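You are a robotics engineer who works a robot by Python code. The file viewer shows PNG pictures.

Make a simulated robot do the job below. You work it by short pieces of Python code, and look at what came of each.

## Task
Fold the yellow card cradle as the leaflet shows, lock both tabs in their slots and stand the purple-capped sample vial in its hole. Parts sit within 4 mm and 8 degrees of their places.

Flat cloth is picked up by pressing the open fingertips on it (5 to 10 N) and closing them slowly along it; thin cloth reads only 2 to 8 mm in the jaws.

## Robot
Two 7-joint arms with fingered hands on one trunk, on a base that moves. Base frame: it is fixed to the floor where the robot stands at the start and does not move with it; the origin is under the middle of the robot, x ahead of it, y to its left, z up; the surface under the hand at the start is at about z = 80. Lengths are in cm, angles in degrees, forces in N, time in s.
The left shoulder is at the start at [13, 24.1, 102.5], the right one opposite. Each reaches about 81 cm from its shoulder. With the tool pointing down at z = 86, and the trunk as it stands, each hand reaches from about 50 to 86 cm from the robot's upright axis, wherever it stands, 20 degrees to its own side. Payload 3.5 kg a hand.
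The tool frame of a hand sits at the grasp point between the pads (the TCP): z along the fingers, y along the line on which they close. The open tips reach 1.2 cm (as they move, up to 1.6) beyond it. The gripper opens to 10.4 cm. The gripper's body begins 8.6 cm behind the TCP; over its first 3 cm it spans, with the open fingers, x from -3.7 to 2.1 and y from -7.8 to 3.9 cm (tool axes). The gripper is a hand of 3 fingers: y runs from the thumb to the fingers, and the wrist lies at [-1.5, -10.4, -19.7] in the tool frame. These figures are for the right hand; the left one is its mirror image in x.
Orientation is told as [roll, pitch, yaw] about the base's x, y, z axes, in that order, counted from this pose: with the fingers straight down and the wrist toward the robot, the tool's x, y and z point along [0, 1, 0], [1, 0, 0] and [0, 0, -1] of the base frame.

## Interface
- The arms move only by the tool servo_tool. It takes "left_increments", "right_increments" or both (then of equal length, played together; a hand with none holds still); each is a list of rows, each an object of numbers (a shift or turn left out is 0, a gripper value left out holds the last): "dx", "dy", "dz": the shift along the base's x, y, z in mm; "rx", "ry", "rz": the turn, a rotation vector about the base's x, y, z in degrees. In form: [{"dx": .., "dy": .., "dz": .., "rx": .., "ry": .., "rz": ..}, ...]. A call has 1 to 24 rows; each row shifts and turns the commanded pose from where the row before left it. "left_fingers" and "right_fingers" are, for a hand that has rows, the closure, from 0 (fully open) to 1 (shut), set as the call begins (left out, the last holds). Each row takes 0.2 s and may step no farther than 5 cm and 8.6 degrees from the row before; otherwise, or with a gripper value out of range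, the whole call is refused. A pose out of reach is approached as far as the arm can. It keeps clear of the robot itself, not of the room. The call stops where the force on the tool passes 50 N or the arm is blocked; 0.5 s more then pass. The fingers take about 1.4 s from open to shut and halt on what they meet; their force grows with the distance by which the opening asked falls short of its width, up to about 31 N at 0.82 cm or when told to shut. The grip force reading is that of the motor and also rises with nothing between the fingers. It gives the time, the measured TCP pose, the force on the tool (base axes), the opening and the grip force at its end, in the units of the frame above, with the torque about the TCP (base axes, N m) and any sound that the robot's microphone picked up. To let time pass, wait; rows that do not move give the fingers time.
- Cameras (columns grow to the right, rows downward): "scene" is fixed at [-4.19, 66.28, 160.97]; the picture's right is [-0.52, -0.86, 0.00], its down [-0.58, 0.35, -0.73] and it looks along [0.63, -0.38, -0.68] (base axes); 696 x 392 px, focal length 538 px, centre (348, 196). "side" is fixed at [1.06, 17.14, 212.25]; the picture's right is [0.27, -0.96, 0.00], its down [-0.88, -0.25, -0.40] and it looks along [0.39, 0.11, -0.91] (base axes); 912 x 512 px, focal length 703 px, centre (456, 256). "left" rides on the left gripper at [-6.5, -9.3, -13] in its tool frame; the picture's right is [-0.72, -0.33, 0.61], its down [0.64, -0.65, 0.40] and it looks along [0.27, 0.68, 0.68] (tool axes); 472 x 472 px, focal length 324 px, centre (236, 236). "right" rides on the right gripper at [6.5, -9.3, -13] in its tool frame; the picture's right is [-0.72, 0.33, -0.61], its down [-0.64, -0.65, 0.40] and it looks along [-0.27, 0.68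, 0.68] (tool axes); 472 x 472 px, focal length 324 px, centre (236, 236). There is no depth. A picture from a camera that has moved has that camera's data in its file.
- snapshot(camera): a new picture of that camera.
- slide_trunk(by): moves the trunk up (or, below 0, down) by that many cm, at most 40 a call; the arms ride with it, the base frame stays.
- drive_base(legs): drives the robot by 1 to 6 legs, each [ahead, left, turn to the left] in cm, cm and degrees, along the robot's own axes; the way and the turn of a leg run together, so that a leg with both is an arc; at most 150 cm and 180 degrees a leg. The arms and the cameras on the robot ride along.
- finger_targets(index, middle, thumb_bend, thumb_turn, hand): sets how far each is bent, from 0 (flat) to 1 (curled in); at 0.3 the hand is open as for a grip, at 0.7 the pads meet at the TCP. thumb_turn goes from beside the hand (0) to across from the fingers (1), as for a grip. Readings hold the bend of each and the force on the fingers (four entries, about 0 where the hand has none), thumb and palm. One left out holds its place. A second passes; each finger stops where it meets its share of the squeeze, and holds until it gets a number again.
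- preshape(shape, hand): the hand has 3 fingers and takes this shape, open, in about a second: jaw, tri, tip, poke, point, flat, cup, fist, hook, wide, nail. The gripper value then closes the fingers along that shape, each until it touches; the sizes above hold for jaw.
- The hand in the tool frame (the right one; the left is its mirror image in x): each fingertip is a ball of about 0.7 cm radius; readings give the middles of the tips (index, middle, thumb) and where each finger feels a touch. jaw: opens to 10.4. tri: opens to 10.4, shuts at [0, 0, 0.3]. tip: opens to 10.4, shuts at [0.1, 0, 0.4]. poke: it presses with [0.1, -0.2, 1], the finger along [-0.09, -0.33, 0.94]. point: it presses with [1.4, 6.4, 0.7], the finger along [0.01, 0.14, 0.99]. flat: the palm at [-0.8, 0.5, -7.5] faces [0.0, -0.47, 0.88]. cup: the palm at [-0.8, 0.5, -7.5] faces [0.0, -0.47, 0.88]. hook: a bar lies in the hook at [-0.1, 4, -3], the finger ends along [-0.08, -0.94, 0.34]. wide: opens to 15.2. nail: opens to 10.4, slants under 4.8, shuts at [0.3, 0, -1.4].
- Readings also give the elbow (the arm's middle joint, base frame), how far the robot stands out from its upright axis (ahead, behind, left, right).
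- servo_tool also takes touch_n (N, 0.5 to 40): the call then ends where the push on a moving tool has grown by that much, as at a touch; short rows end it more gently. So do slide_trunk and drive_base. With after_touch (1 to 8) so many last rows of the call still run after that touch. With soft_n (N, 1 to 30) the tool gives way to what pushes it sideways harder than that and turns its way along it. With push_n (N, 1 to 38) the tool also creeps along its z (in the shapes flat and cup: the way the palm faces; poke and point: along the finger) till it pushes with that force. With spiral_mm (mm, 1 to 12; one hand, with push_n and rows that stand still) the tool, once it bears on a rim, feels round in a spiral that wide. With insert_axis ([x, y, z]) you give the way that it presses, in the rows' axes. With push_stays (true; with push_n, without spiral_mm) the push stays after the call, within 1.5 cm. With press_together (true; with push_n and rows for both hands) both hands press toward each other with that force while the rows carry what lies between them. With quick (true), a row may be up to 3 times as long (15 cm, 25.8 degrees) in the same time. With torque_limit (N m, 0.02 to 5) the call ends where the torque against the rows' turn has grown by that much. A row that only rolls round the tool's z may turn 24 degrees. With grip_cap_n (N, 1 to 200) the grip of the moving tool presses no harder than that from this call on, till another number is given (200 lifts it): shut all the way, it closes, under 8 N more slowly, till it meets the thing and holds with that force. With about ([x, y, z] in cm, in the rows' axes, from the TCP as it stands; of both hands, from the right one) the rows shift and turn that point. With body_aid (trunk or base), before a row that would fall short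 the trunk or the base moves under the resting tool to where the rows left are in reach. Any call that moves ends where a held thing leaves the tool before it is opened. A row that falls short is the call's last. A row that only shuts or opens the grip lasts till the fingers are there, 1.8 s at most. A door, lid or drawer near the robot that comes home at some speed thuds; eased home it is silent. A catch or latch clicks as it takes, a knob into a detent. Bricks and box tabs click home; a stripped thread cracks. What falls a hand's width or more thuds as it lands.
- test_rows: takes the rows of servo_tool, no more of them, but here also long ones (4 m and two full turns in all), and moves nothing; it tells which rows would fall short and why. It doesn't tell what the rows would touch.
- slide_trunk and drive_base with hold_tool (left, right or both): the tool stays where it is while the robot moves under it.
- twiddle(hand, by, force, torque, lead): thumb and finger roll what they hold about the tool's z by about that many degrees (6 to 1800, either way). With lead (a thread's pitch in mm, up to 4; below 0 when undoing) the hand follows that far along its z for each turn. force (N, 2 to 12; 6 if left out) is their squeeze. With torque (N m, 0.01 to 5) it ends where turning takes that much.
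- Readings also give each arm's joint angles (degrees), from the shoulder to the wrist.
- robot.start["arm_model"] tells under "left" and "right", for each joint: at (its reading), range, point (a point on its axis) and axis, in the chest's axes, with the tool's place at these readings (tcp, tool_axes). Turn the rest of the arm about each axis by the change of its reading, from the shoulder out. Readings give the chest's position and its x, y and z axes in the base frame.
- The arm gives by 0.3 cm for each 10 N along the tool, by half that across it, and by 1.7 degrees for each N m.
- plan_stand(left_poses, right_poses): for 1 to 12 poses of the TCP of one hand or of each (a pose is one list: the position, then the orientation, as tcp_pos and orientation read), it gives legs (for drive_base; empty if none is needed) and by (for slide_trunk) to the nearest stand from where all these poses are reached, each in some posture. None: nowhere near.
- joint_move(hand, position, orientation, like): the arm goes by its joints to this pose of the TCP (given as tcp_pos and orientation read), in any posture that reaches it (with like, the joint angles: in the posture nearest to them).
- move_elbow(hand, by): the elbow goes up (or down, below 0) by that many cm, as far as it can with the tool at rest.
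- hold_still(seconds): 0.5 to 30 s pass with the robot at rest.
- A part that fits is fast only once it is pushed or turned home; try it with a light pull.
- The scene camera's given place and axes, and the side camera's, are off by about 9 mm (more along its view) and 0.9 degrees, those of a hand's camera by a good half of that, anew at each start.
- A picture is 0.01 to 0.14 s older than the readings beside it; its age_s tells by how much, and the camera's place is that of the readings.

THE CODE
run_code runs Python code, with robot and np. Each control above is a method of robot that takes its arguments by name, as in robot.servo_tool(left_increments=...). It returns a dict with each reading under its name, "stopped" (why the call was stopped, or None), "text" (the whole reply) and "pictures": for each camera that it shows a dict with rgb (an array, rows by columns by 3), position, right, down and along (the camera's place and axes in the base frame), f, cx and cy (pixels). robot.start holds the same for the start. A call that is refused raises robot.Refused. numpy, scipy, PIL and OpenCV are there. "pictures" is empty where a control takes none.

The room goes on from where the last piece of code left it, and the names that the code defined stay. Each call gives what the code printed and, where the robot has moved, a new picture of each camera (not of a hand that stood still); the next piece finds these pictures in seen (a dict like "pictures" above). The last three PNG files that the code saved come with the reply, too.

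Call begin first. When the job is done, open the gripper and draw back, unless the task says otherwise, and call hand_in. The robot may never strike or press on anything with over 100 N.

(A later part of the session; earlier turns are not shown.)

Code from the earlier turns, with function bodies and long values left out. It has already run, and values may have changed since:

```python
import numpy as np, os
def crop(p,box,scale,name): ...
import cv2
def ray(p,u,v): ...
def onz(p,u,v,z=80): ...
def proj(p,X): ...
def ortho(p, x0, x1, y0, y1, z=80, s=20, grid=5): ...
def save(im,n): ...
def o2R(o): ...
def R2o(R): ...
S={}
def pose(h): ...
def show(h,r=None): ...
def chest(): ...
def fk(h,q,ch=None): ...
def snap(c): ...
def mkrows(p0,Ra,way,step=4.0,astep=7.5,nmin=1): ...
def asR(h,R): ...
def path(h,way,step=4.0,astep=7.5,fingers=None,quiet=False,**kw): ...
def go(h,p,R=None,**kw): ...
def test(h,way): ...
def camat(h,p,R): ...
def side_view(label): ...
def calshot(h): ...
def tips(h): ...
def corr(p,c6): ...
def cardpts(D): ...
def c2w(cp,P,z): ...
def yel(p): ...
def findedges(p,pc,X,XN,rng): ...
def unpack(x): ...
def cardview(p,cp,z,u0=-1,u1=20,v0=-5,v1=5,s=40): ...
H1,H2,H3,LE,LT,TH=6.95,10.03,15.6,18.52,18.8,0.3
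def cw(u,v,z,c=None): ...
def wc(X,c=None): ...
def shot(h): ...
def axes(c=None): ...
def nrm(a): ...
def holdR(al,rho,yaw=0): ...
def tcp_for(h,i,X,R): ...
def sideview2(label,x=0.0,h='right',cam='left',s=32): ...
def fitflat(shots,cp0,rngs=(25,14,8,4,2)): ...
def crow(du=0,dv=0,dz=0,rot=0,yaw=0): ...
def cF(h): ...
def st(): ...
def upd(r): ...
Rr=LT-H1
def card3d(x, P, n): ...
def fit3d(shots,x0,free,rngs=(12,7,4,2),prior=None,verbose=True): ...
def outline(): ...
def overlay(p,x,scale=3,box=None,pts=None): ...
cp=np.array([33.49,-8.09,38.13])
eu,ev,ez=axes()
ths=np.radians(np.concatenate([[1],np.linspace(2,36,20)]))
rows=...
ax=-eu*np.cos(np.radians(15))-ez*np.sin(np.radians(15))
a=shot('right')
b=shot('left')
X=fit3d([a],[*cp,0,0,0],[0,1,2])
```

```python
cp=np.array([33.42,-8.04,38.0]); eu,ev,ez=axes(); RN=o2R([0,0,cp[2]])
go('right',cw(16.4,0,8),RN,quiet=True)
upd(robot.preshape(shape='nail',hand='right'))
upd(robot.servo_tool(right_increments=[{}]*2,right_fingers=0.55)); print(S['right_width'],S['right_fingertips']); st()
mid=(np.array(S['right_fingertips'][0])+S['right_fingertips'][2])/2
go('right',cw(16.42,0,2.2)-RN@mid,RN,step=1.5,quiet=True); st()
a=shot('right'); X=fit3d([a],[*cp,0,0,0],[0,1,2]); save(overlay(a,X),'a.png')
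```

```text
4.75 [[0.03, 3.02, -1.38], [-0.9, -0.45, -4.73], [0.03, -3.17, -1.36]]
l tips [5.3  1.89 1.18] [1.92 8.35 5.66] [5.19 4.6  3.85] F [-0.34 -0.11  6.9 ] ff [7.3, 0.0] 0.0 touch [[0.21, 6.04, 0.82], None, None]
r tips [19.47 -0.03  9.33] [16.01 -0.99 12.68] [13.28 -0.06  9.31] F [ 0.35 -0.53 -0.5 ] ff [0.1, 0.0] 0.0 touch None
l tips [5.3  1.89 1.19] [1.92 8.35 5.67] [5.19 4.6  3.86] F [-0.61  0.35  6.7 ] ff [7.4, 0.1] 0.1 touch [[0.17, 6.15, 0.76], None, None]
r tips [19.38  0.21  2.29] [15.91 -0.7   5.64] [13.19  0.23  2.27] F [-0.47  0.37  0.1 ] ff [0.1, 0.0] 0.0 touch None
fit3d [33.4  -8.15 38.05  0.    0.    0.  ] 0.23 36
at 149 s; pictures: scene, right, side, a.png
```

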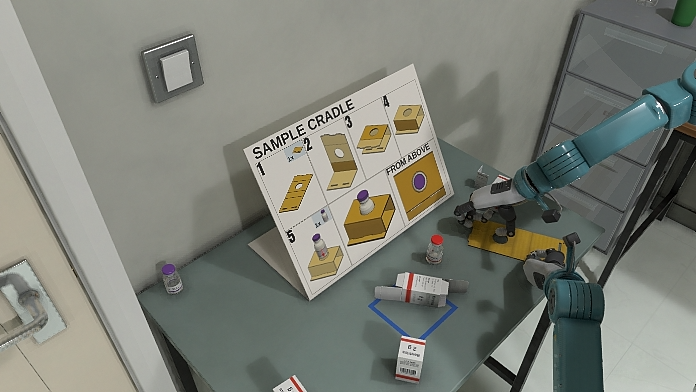

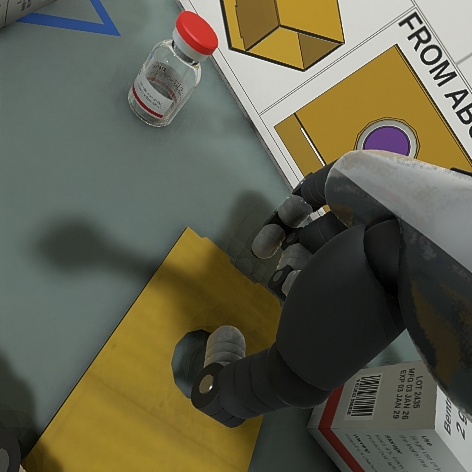

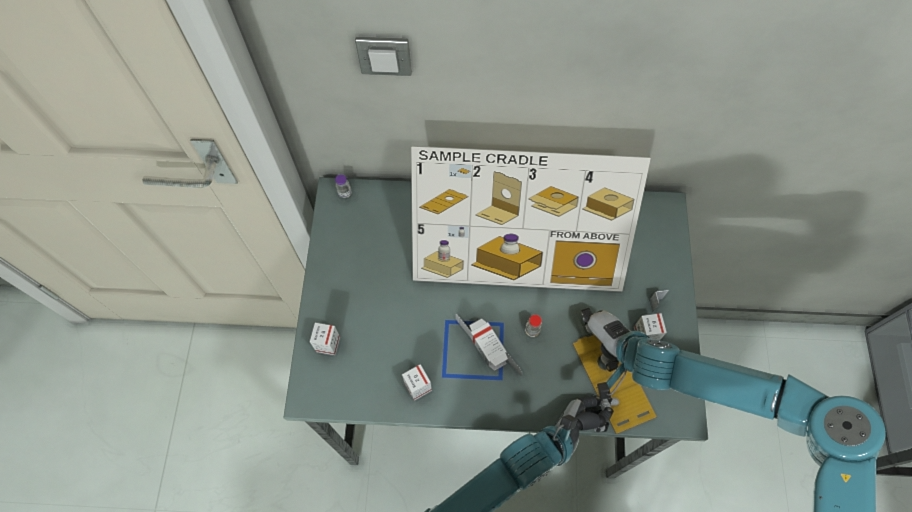

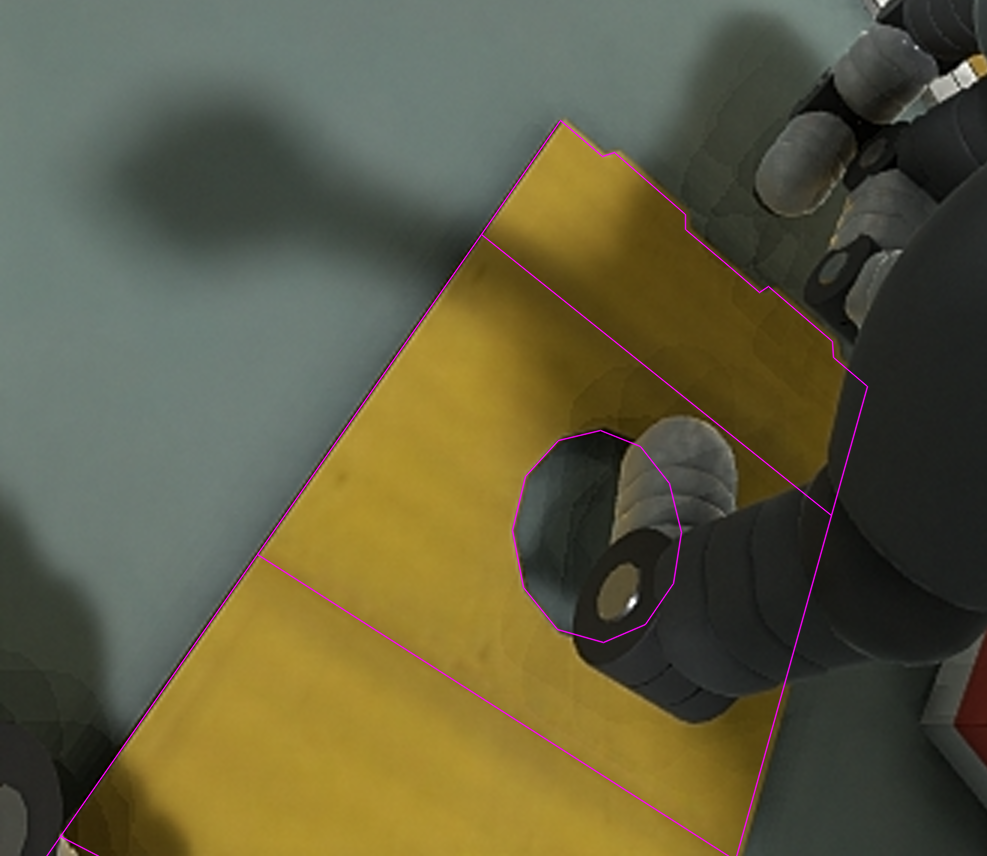

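```python
cp=X[:3].copy(); eu,ev,ez=axes()
go('right',cw(16.45,0,1.5)-RN@mid,RN,step=1,quiet=True)
upd(robot.servo_tool(right_increments=[dict(dz=-0.6)]*20,touch_n=2.5)); st()
T=wc(tips('right'))
if T[0][2]<0.98 and T[2][2]<0.98:
    upd(robot.servo_tool(right_increments=[{}]*8,right_fingers=1.0,grip_cap_n=4,push_n=3)); st(); print(S['right_width'],S['right_grip_force'],S['right_fingertips'])
    b0=shot('left')
    upd(robot.servo_tool(right_increments=[crow(dz=.3,du=-.02)]*5)); st(); print(S['right_width'],S['right_grip_force'],S['right_fingertips'])
    b=shot('left')
    save(np.hstack([cv2.resize(x['rgb'][0:230,130:330],None,fx=3.5,fy=3.5) for x in(b0,b)]),'b.png')
```

```text
l tips [5.38 1.96 1.18] [2.02 8.42 5.66] [5.28 4.66 3.85] F [-0.74 -0.94  7.7 ] ff [7.3, 0.0] 0.1 touch [[0.15, 6.12, 0.87], None, None]
r tips [19.62 -0.26  0.76] [16.15 -1.17  4.12] [13.47 -0.22  0.79] F [ 0.57  0.57 -1.  ] ff [0.1, 0.0] 0.1 touch None
stopped in row 15 (right hand): the force on the tool changed by as much as was asked; the commanded pose now lies on the row's line, as far along as the tool got
l tips [5.38 1.96 1.18] [2.   8.43 5.64] [5.27 4.67 3.84] F [-0.28 -0.03  7.4 ] ff [7.7, 0.0] 0.0 touch [[0.19, 6.11, 0.8], None, None]
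r tips [18.96 -0.04  0.77] [16.14 -1.07  4.8 ] [13.88  0.02  0.73] F [-1.8   0.14  3.3 ] ff [4.3, 0.1] 5.9 touch [[-0.01, 1.99, -0.89], None, [-0.01, -2.22, -0.71]]
3.71 3.7 [[0.2, 2.41, -1.45], [-0.85, -0.41, -5.48], [0.24, -2.67, -1.41]]
l tips [5.4  1.97 1.15] [2.03 8.43 5.63] [5.3  4.67 3.81] F [-0.77  0.48  7.7 ] ff [7.8, 0.1] 0.1 touch [[0.26, 6.03, 0.79], None, None]
r tips [19.1  -0.07  2.27] [16.36 -1.13  6.21] [14.4  -0.17  2.33] F [ 2.33 -0.43  0.4 ] ff [2.6, 0.0] 0.0 touch [[-0.27, 1.76, -0.77], None, None]
stopped in row 5 (right hand): the held thing left the tool; the commanded pose is now the measured one
3.28 3.6 [[0.2, 2.33, -1.45], [-0.88, -0.41, -5.39], [0.08, -2.37, -1.51]]
at 158 s; pictures: scene, right, side, b.png
```

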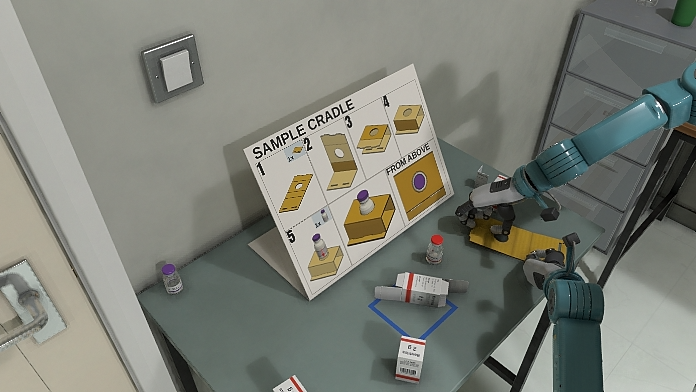

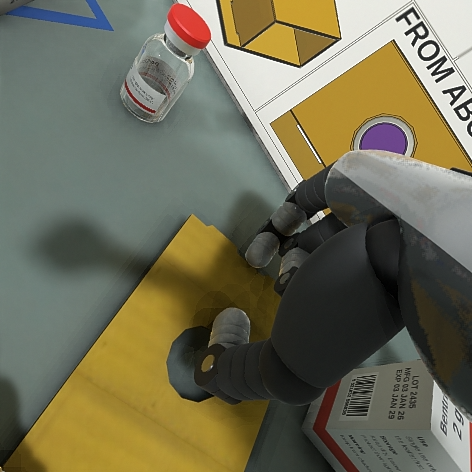

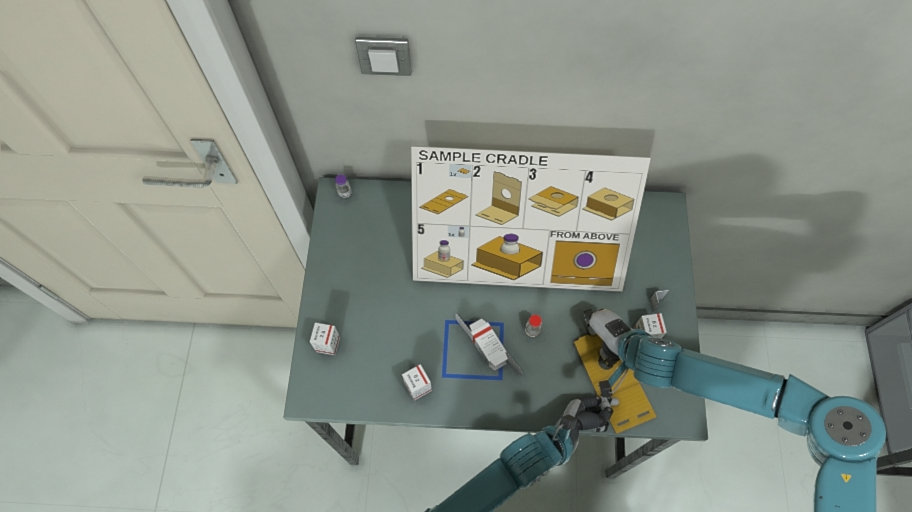

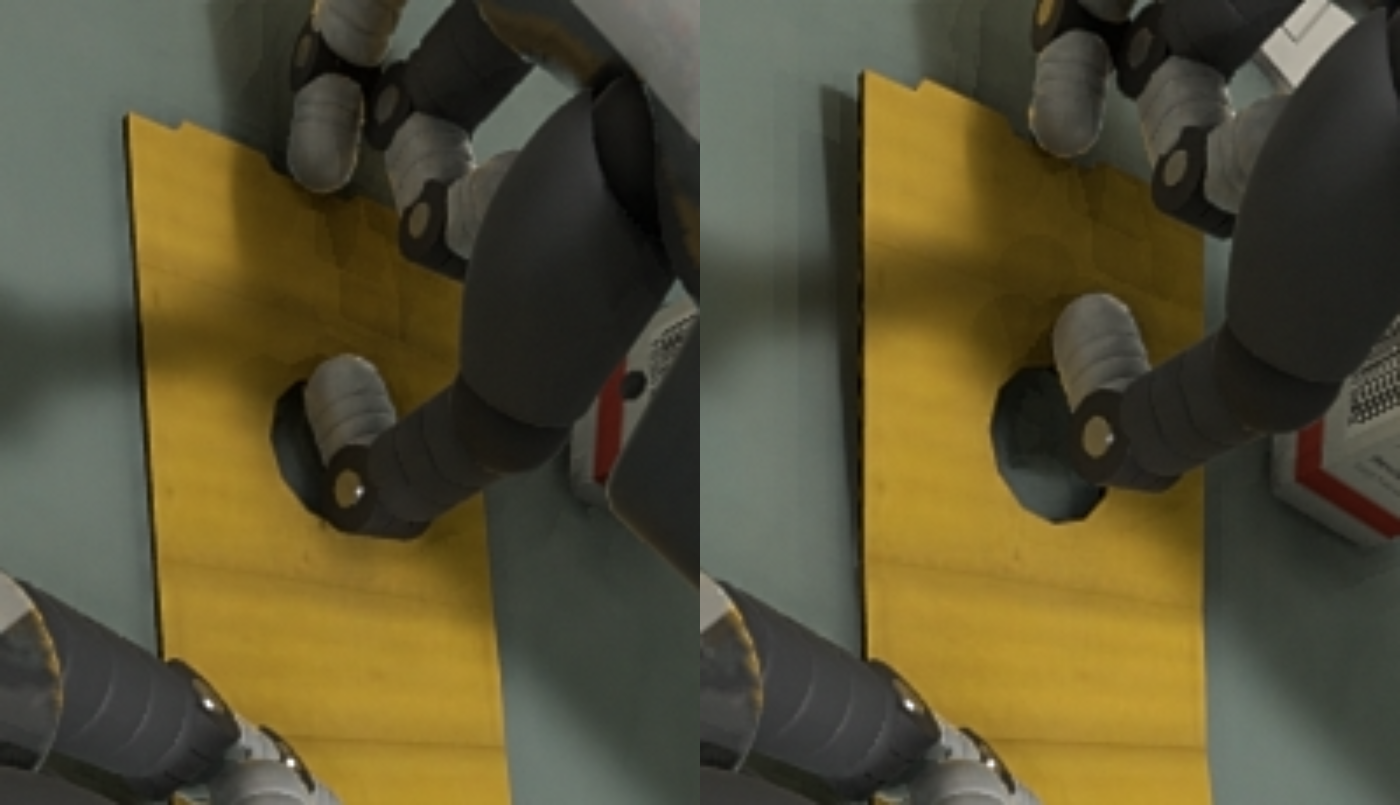

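```python
Rr=LE-H1
ths=np.radians(np.linspace(7.5,42,12)); rr=np.linspace(Rr,Rr-0.15,12)
uu=rr*np.cos(ths); zz=rr*np.sin(ths)
rows=[crow(du=uu[i+1]-uu[i],dz=zz[i+1]-zz[i]) for i in range(11)]
upd(robot.servo_tool(right_increments=rows)); st(); print(S['right_width'],S['right_grip_force'],S['right_fingertips'])
a=shot('right'); b=shot('left')
save(cv2.resize(b['rgb'],None,fx=2,fy=2),'b.png')
```

```text
l tips [5.34 2.02 1.25] [2.03 8.43 5.62] [5.3  4.67 3.8 ] F [-1.09 -0.42  7.7 ] ff [7.7, 0.0] 0.0 touch [[0.26, 6.09, 0.76], None, None]
r tips [15.26 -0.05  8.39] [13.31 -1.16 12.  ] [11.89 -0.07  8.51] F [-0.79 -0.52 -0.5 ] ff [0.0, 0.1] 0.0 touch None
1.93 0.1 [[0.27, 1.55, -1.37], [-0.86, -0.39, -4.98], [0.23, -1.82, -1.49]]
at 163 s; pictures: scene, right, side, b.png
```

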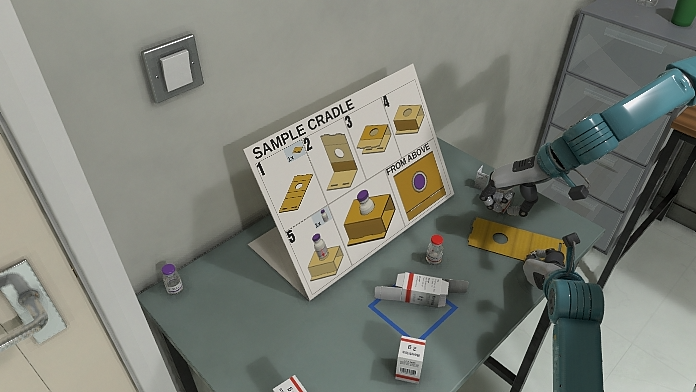

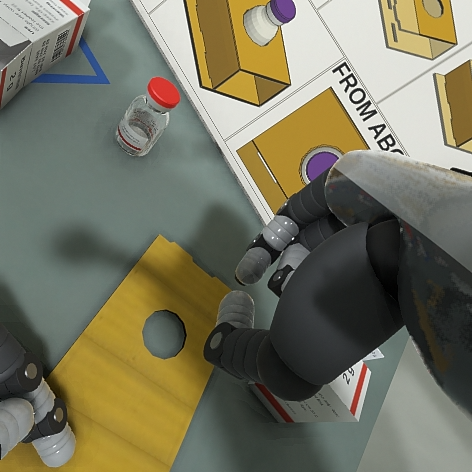

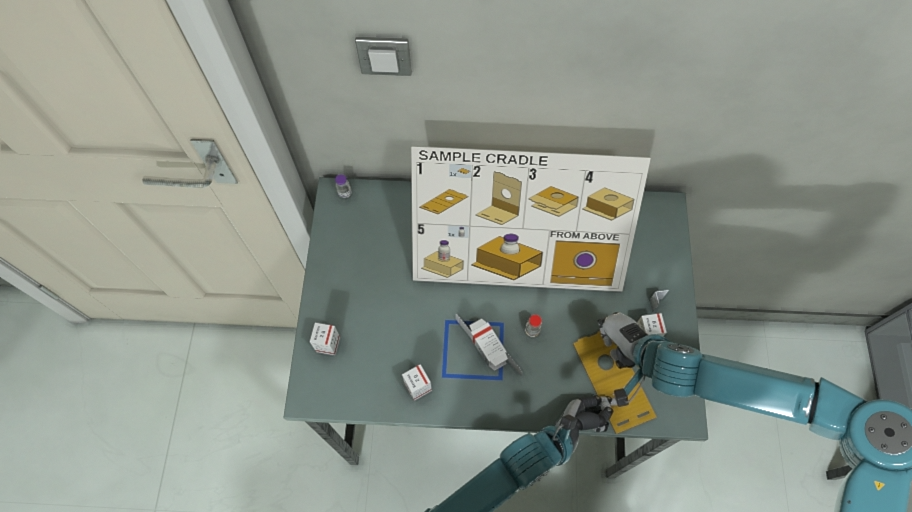

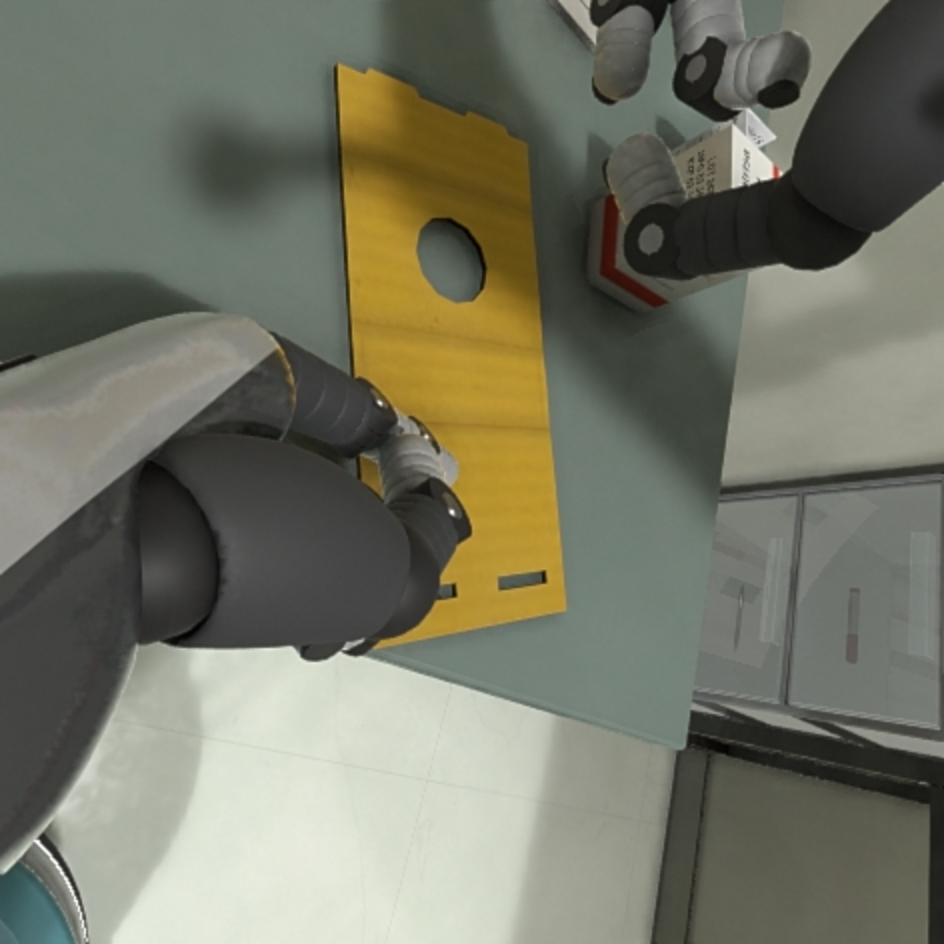

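```python
X=fit3d([a],[*cp,0,0,0],[0,1,2]); cp=X[:3].copy(); eu,ev,ez=axes(); RN=o2R([0,0,cp[2]])
upd(robot.servo_tool(right_increments=[{}]*2,right_fingers=0.55,grip_cap_n=200)); print(S['right_width'],S['right_fingertips'])
mid=(np.array(S['right_fingertips'][0])+S['right_fingertips'][2])/2
path('right',[(cw(16.45,0,4)-RN@mid,RN),(cw(16.45,0,1.9)-RN@mid,RN)],step=1.5,quiet=True)
go('right',cw(16.45,0,1.4)-RN@mid,RN,step=1,quiet=True); st()
pl,Rl=pose('left'); print('left thumb mcp',wc(pl+Rl@[-.5,-4.4,-5.1]),'thenar',wc(pl+Rl@[-.5,-4,-9]),'cam',wc(pl+Rl@[-6.5,-9.3,-13]))
upd(robot.servo_tool(right_increments=[dict(dz=-0.6)]*20,touch_n=2.5)); st()
T=wc(tips('right'))
if T[0][2]<0.98 and T[2][2]<0.98:
    upd(robot.servo_tool(right_increments=[{}]*9,right_fingers=1.0,grip_cap_n=6,push_n=3)); st(); print(S['right_width'],S['right_grip_force'],S['right_fingertips'])
    ab=cw(H1,0,.12)-pose('right')[0]
    print(robot.test_rows(right_increments=[crow(rot=-5)]*8,about=[float(x) for x in ab])['text'])
```

```text
fit3d [33.28 -8.07 37.53  0.    0.    0.  ] 0.29 53
4.72 [[0.15, 3.06, -1.35], [-0.95, -0.38, -4.71], [0.11, -3.08, -1.42]]
l tips [5.34 1.88 1.15] [2.01 8.31 5.63] [5.31 4.59 3.81] F [-0.76  0.33  7.4 ] ff [7.6, 0.0] 0.1 touch [[0.2, 5.98, 0.88], None, None]
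r tips [19.59  0.01  1.32] [16.15 -1.07  4.68] [13.45 -0.01  1.39] F [0.74 0.31 0.6 ] ff [0.0, 0.0] 0.1 touch None
left thumb mcp [0.4  8.39 8.9 ] thenar [ 2.22 11.82  9.42] cam [ 3.17 13.93 18.07]
l tips [5.34 1.88 1.15] [2.01 8.31 5.63] [5.31 4.59 3.81] F [0.49 1.13 7.9 ] ff [7.6, 0.0] 0.0 touch [[0.26, 6.02, 0.78], None, None]
r tips [19.5  -0.12  0.75] [16.05 -1.21  4.1 ] [13.36 -0.27  0.88] F [-0.16  0.12  0.2 ] ff [0.0, 0.0] 0.0 touch None
stopped in row 13 (right hand): the force on the tool changed by as much as was asked; the commanded pose now lies on the row's line, as far along as the tool got
l tips [5.33 1.89 1.15] [2.   8.32 5.63] [5.3  4.59 3.81] F [-0.96 -0.27  8.  ] ff [7.6, 0.1] 0.1 touch [[0.18, 5.99, 0.76], None, None]
r tips [19.04 -0.05  0.89] [16.33 -1.08  5.29] [13.81 -0.17  1.01] F [ 0.17 -1.26  2.9 ] ff [6.8, 0.1] 5.8 touch [[-0.13, 2.12, -0.81], None, [0.71, -2.19, -0.77]]
3.73 6.0 [[0.16, 2.52, -1.38], [-0.88, -0.17, -5.79], [0.03, -2.71, -1.52]]
right hand would fall short: row 5, 6, 7, 8 (row 5: joint 5 at its end (1 is at the shoulder); short by 0.7 cm and 6.0 degrees; another posture of the arm reaches the last pose; with body_aid the robot looks for a place from which the rows are in reach)
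right fingertips at the last pose, as now bent (base frame): [[45.7, 1.5, 88.3], [42.4, -2.4, 89.9], [42.5, -1.0, 85.0]]
at 172 s; pictures: scene, right, side
```

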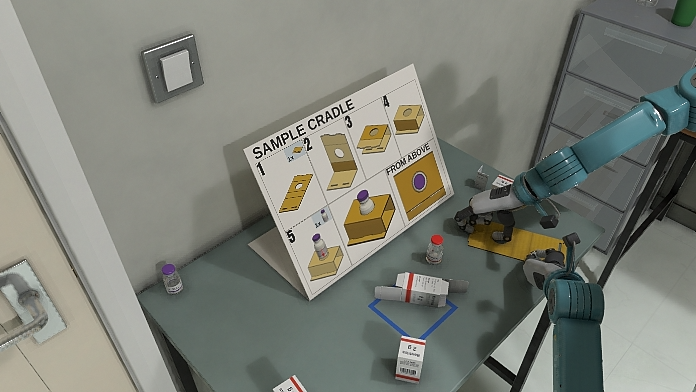

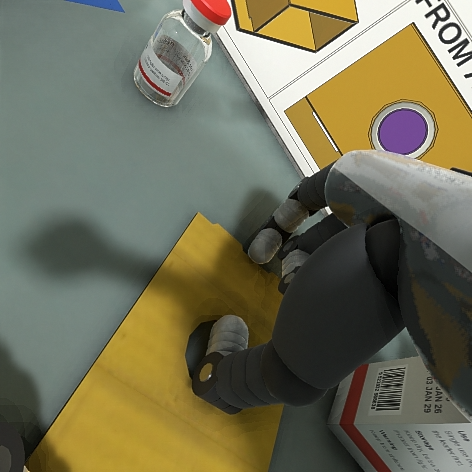

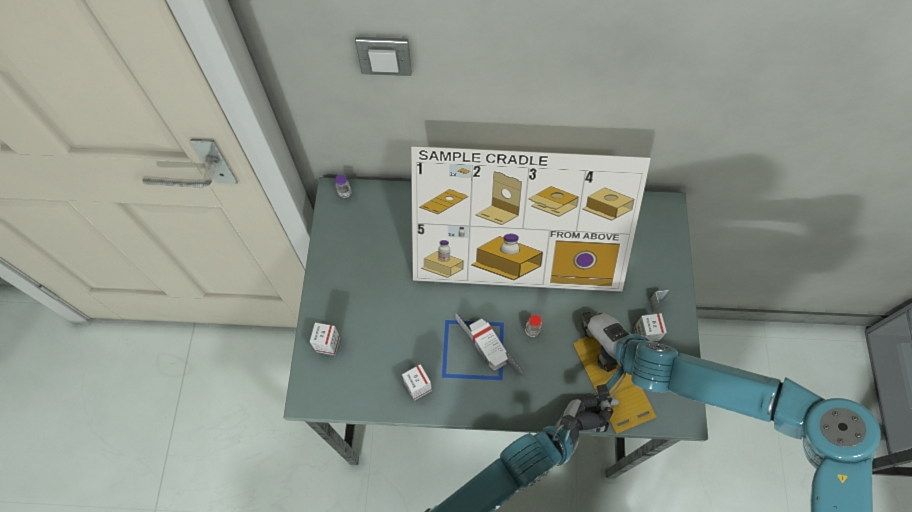

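```python
def rotabout(h,piv,ang,n,**kw):
    ab=piv-pose(h)[0]
    return upd(robot.servo_tool(**{h+'_increments':[crow(rot=ang/n)]*n},about=[float(x) for x in ab],**kw))
rotabout('right',cw(H1,0,.12),-10,8); st(); print(S['right_width'],S['right_grip_force'],S['right_fingertips'],S['right_moment'],S['right_joint angles'])
a=shot('right'); b=shot('left')
X=fit3d([a],[*cp,10,0,0],[3,4,5]); fit3d([b],[33.41,-8.48,38.85,10,0,0],[0,1,2,3,4,5])
save(overlay(a,X),'a.png'); save(cv2.resize(b['rgb'],None,fx=2,fy=2),'b.png')
```

```text
l tips [5.31 1.92 1.24] [2.01 8.32 5.63] [5.31 4.6  3.81] F [-1.4  -0.18  7.7 ] ff [7.8, 0.0] 0.1 touch [[0.27, 5.98, 0.73], None, None]
r tips [18.87 -0.04  2.66] [15.46 -1.09  6.54] [13.88 -0.1   1.9 ] F [ 3.44 -0.12 -0.1 ] ff [6.6, 0.0] 3.6 touch [[-0.17, 2.2, -0.76], None, [0.72, -2.07, -0.84]]
3.66 6.0 [[0.16, 2.52, -1.38], [-0.88, -0.17, -5.79], [0.08, -2.53, -1.49]] [-0.04, -0.03, 0.01] [93.3, 25.6, -107.5, 95.7, -148.1, 46.3, -104.3]
fit3d [33.28 -8.07 37.53  2.8  -2.73 48.42] 0.31 8
fit3d [33.34 -8.51 38.2   5.91  2.6   9.29] 0.35 57
at 174 s; pictures: scene, right, side, a.png, b.png
```

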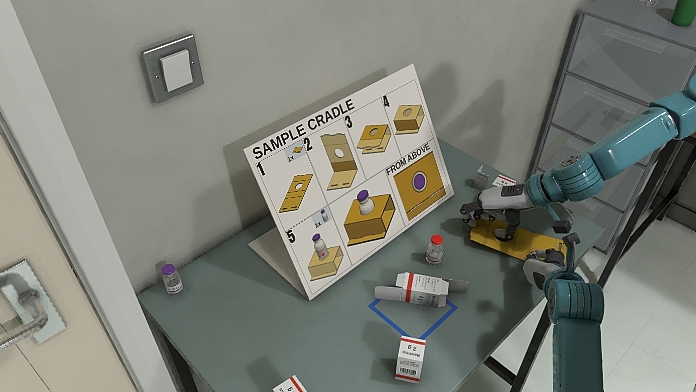

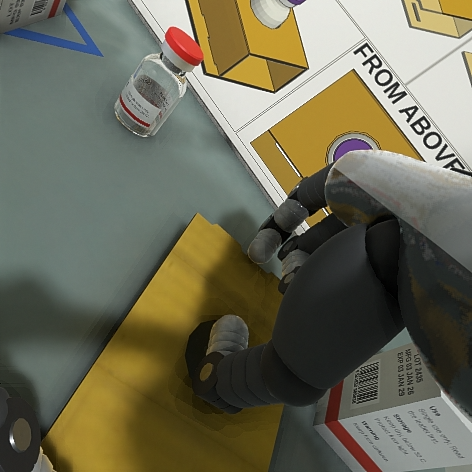

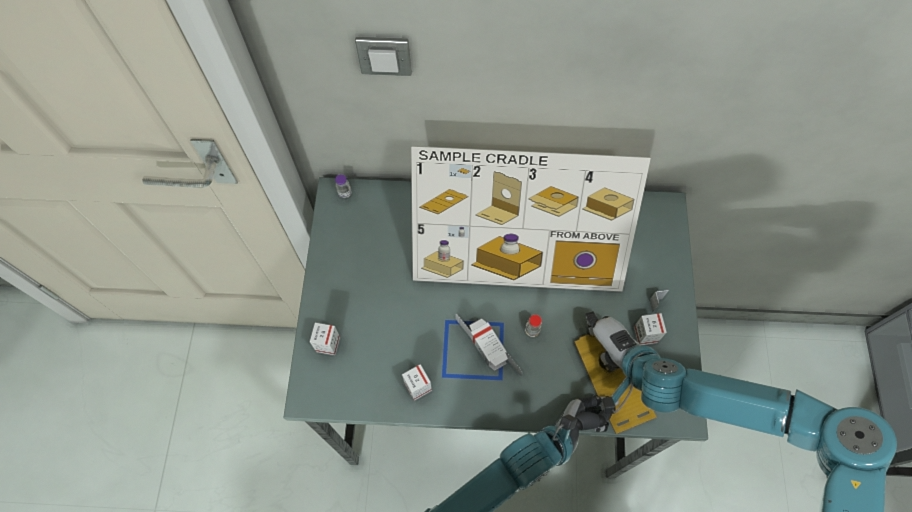

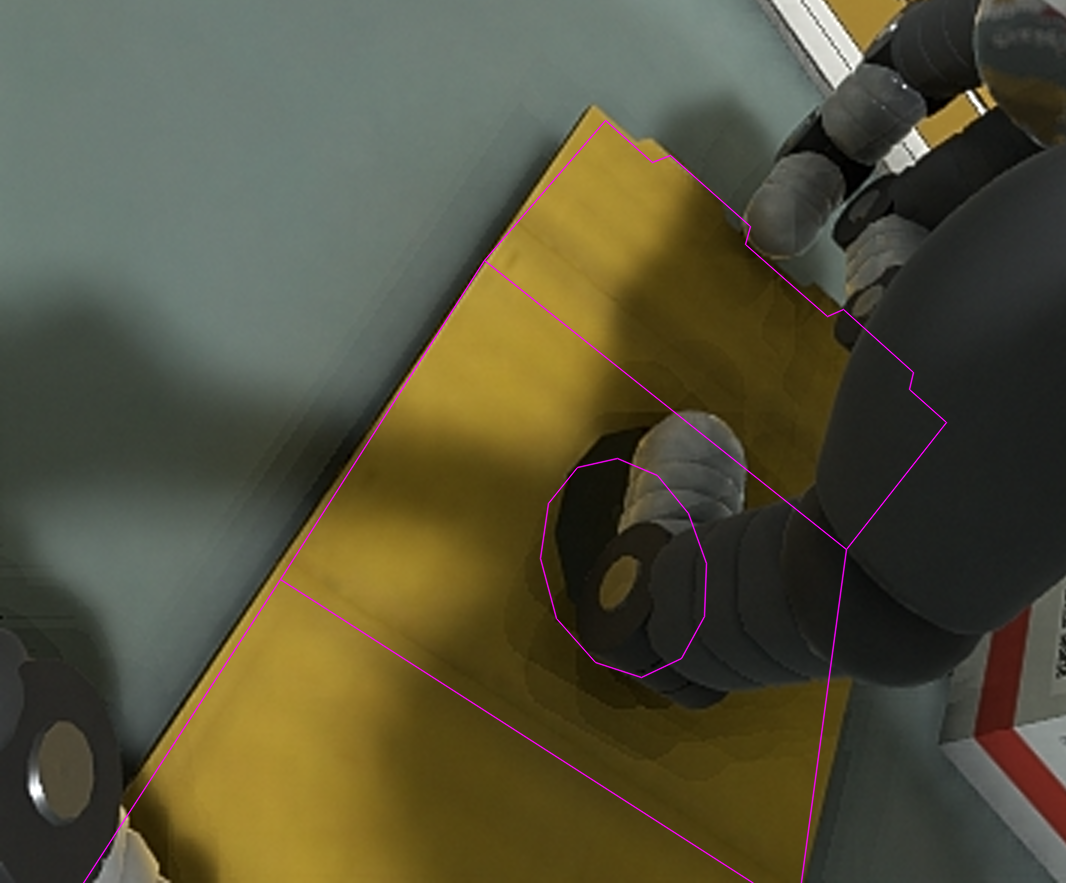

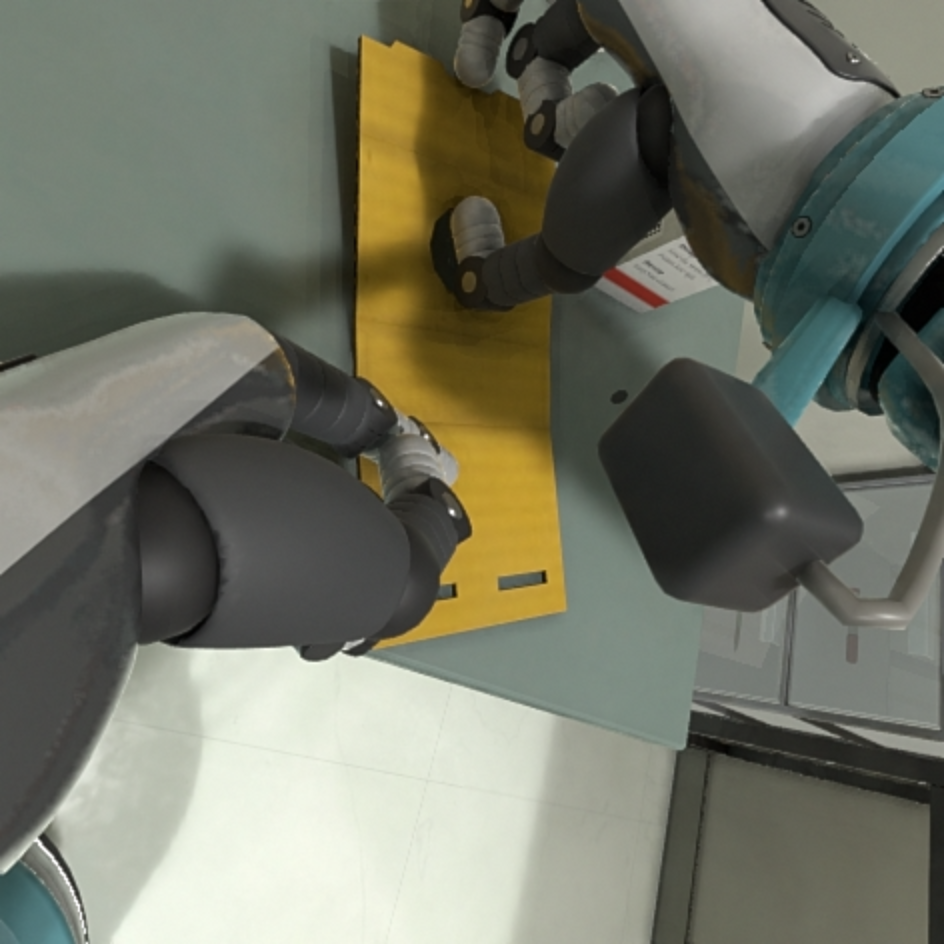

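```python
upd(robot.servo_tool(right_increments=[crow(du=.08)]))
rotabout('right',cw(H1,0,.12),-10,8); st(); print(S['right_width'],S['right_grip_force'],S['right_fingertips'],S['right_moment'],S['right_joint angles'],S['right_orientation'])
ab=cw(H1,0,.12)-pose('right')[0]
print(robot.test_rows(right_increments=[crow(rot=-2.5)]*8,about=[float(x) for x in ab])['text'])
a=shot('right'); b=shot('left')
XL=fit3d([b],[33.36,-8.5,38.4,14,6,0],[3,4,5])
save(overlay(b,XL),'a.png'); save(cv2.resize(b['rgb'],None,fx=2,fy=2),'b.png')
```

```text
l tips [5.63 1.8  1.21] [2.08 8.26 5.55] [5.39 4.54 3.75] F [-0.7   0.41  6.7 ] ff [7.5, 0.1] 0.0 touch [[0.24, 6.11, 0.79], None, None]
r tips [18.27  0.07  4.63] [14.3  -1.02  7.99] [13.29  0.08  3.13] F [-0.27  0.46 -0.3 ] ff [4.9, 0.0] 5.6 touch [[-0.04, 2.1, -0.79], None, [0.7, -2.19, -0.8]]
3.63 6.4 [[0.19, 2.48, -1.31], [-0.88, -0.17, -5.79], [0.2, -2.72, -1.52]] [-0.03, -0.05, 0.05] [73.2, 30.9, -84.0, 102.2, -163.6, 52.3, -115.2] [0.3, -19.1, 37.6]
right hand would fall short: row 1, 2, 3, 4, 5, 6, 7, 8 (row 1: joint 5 at its end (1 is at the shoulder); short by 0.4 cm and 2.0 degrees; another posture of the arm reaches the last pose; with body_aid the robot looks for a place from which the rows are in reach)
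right fingertips at the last pose, as now bent (base frame): [[45.9, 1.7, 88.3], [42.7, -2.2, 90.0], [42.6, -0.8, 85.1]]
fit3d [33.36 -8.5  38.4  15.13  3.76 21.46] 0.9 46
at 177 s; pictures: scene, right, side, a.png, b.png
```

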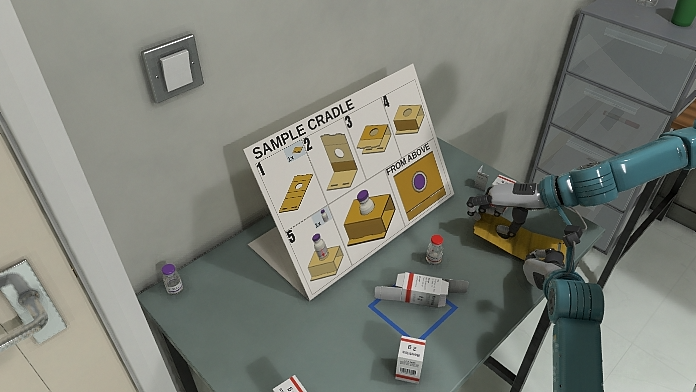

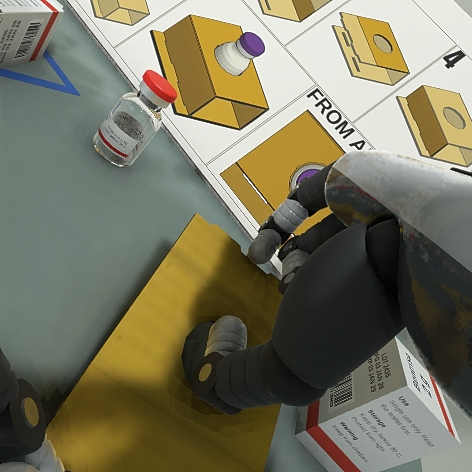

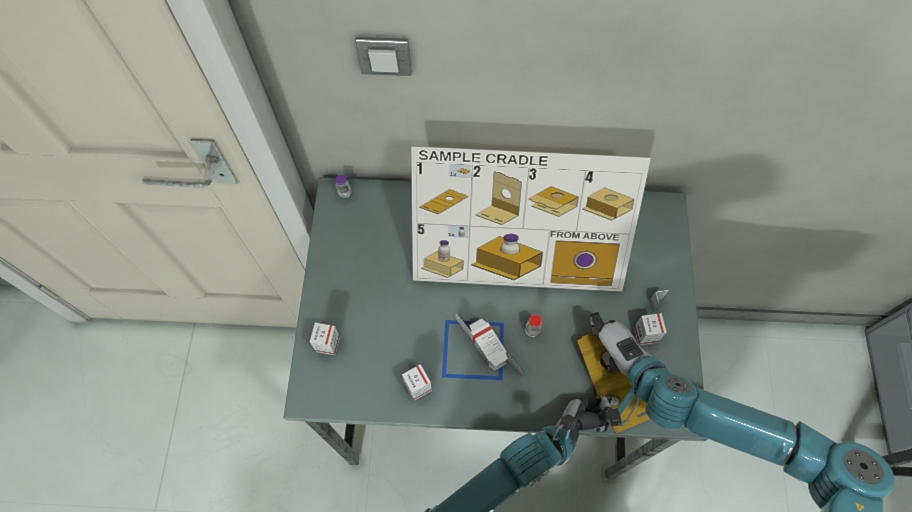

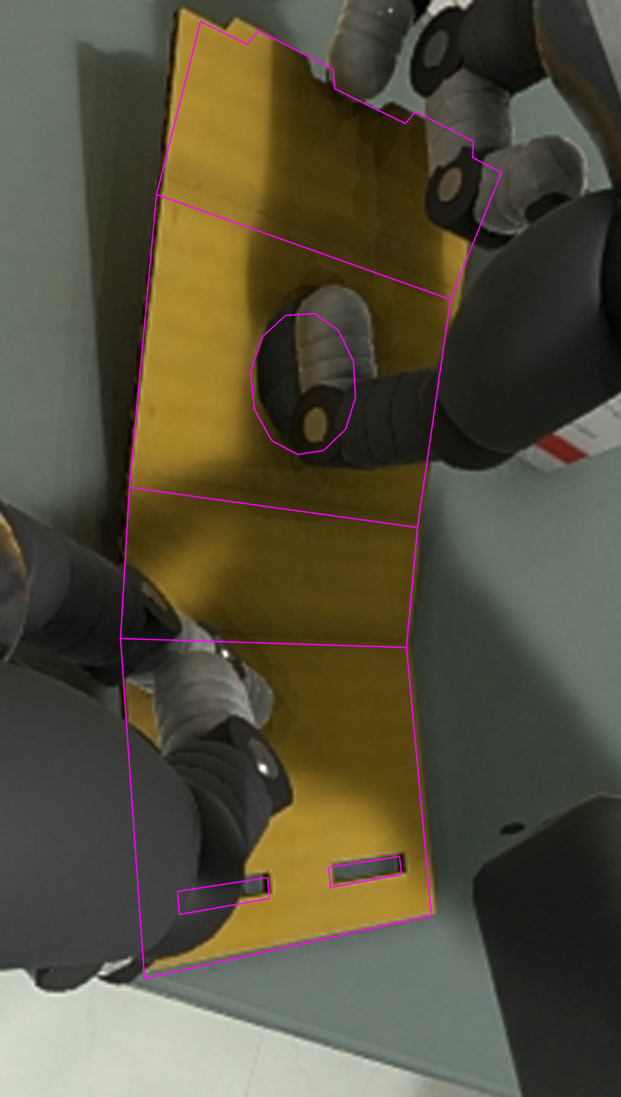

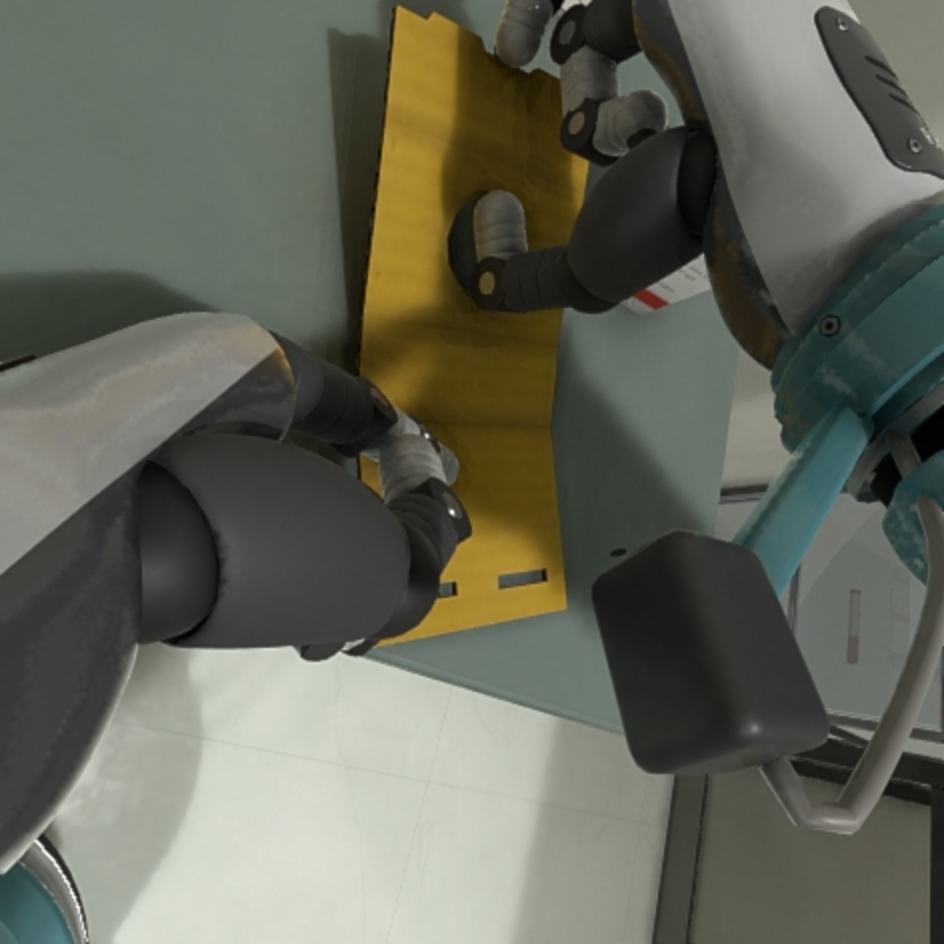

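```python
upd(robot.servo_tool(right_increments=[{}]*3,right_fingers=0.55,grip_cap_n=200)); st()
upd(robot.hold_still(seconds=1.0))
a=shot('right'); b=shot('left')
XL=fit3d([b],[33.36,-8.5,38.4,10,0,0],[3],rngs=(25,12,6,3,2))
save(overlay(b,XL),'a.png')
```

```text
l tips [5.62 1.81 1.21] [2.07 8.27 5.55] [5.39 4.55 3.75] F [ 0.13 -0.98  6.9 ] ff [7.5, 0.0] 0.0 touch [[0.19, 6.05, 0.8], None, None]
r tips [18.79 -0.05  5.01] [14.51 -1.08  6.9 ] [13.07 -0.02  3.01] F [ 0.04 -0.28 -0.4 ] ff [0.1, 0.0] 0.0 touch None
fit3d [33.36 -8.5  38.4   3.76  0.    0.  ] 0.87 50
at 179 s; pictures: scene, right, side, a.png
```

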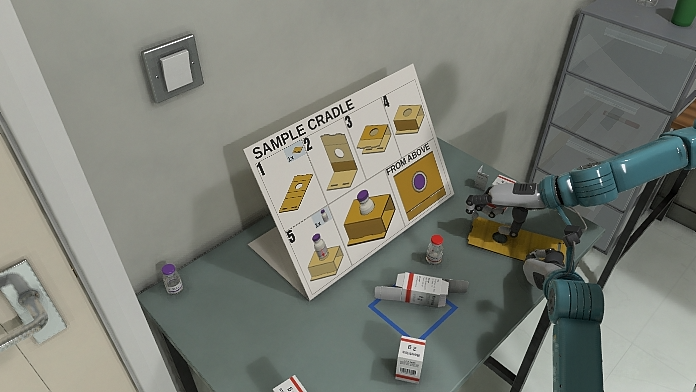

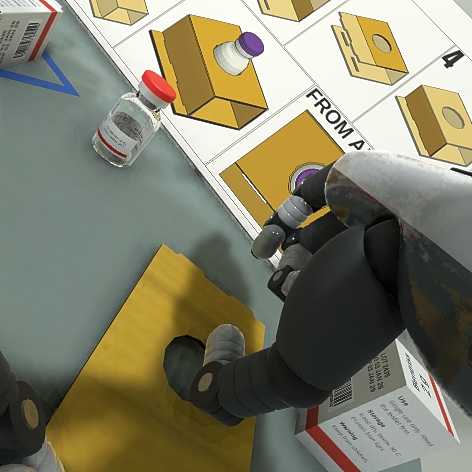

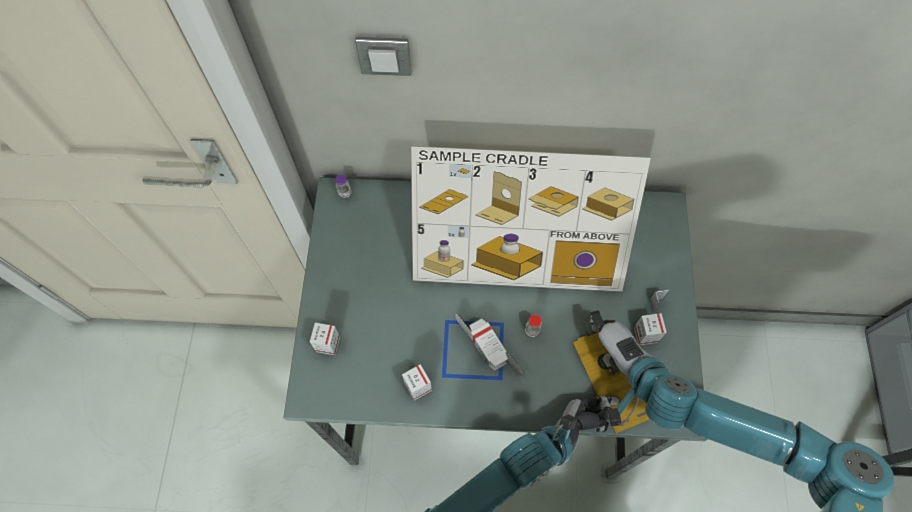

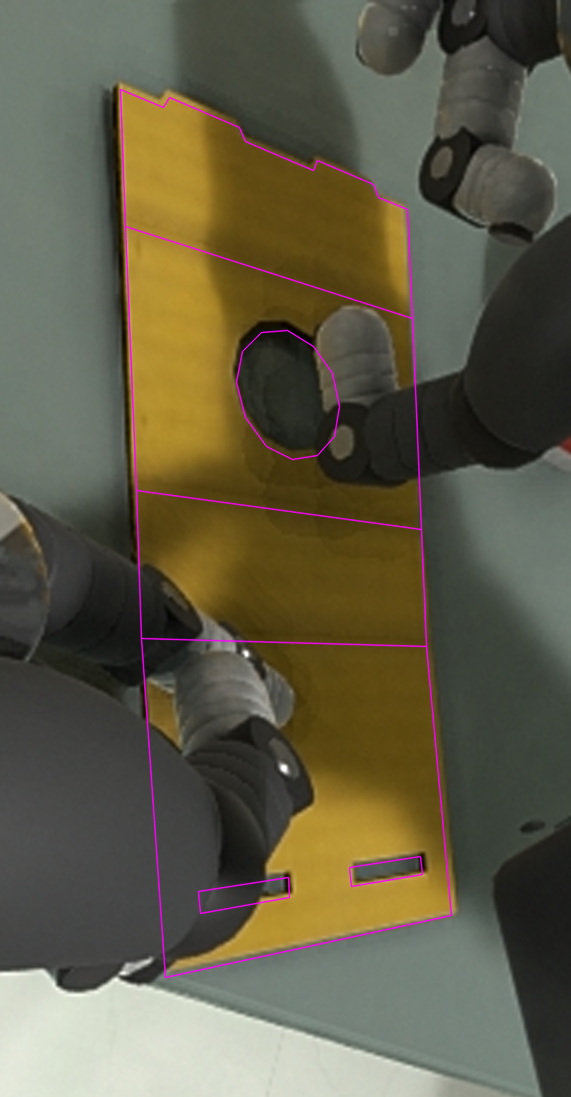

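```python
path('right',[(cw(14,-1,8),[0,-5,38]),(cw(8,-6,18),[0,0,38]),([28,-24,108],[0,-25,38])],step=3)
q=np.array(S['right_joint angles']); like=[float(x) for x in [q[0],q[1],q[2],q[3],q[4]+180,-q[5],q[6]+180]]; print(like)
r=upd(robot.joint_move(hand='right',position=[28,-24,108],orientation=[0,-25,38],like=like)); show('right'); st()
```

```text
right pos [35.17, -16.5, 103.34] ori [-0.2, -13.2, 38.1] F [-1.2, -0.2, -0.3] M [0.02, 0.03, 0.0] w 4.63 ff [0.0, 0.1, 0.1, 0.1, 0.0, 0.0] q [97.2, 71.1, -67.0, 143.9, -113.4, 69.1, -127.9] elb [20.28, -53.31, 113.1] stopped None
[97.2, 71.1, -67.0, 143.9, 66.6, -69.1, 52.099999999999994]
Traceback (most recent call last):
  File "code40", line 4, in <module>
    r=upd(robot.joint_move(hand='right',position=[28,-24,108],orientation=[0,-25,38],like=like)); show('right'); st()
          ~~~~~~~~~~~~~~~~^^^^^^^^^^^^^^^^^^^^^^^^^^^^^^^^^^^^^^^^^^^^^^^^^^^^^^^^^^^^^^^^^^^^^
Refused: it found no way there; nothing moved
at 182 s; pictures: scene, right, side
```

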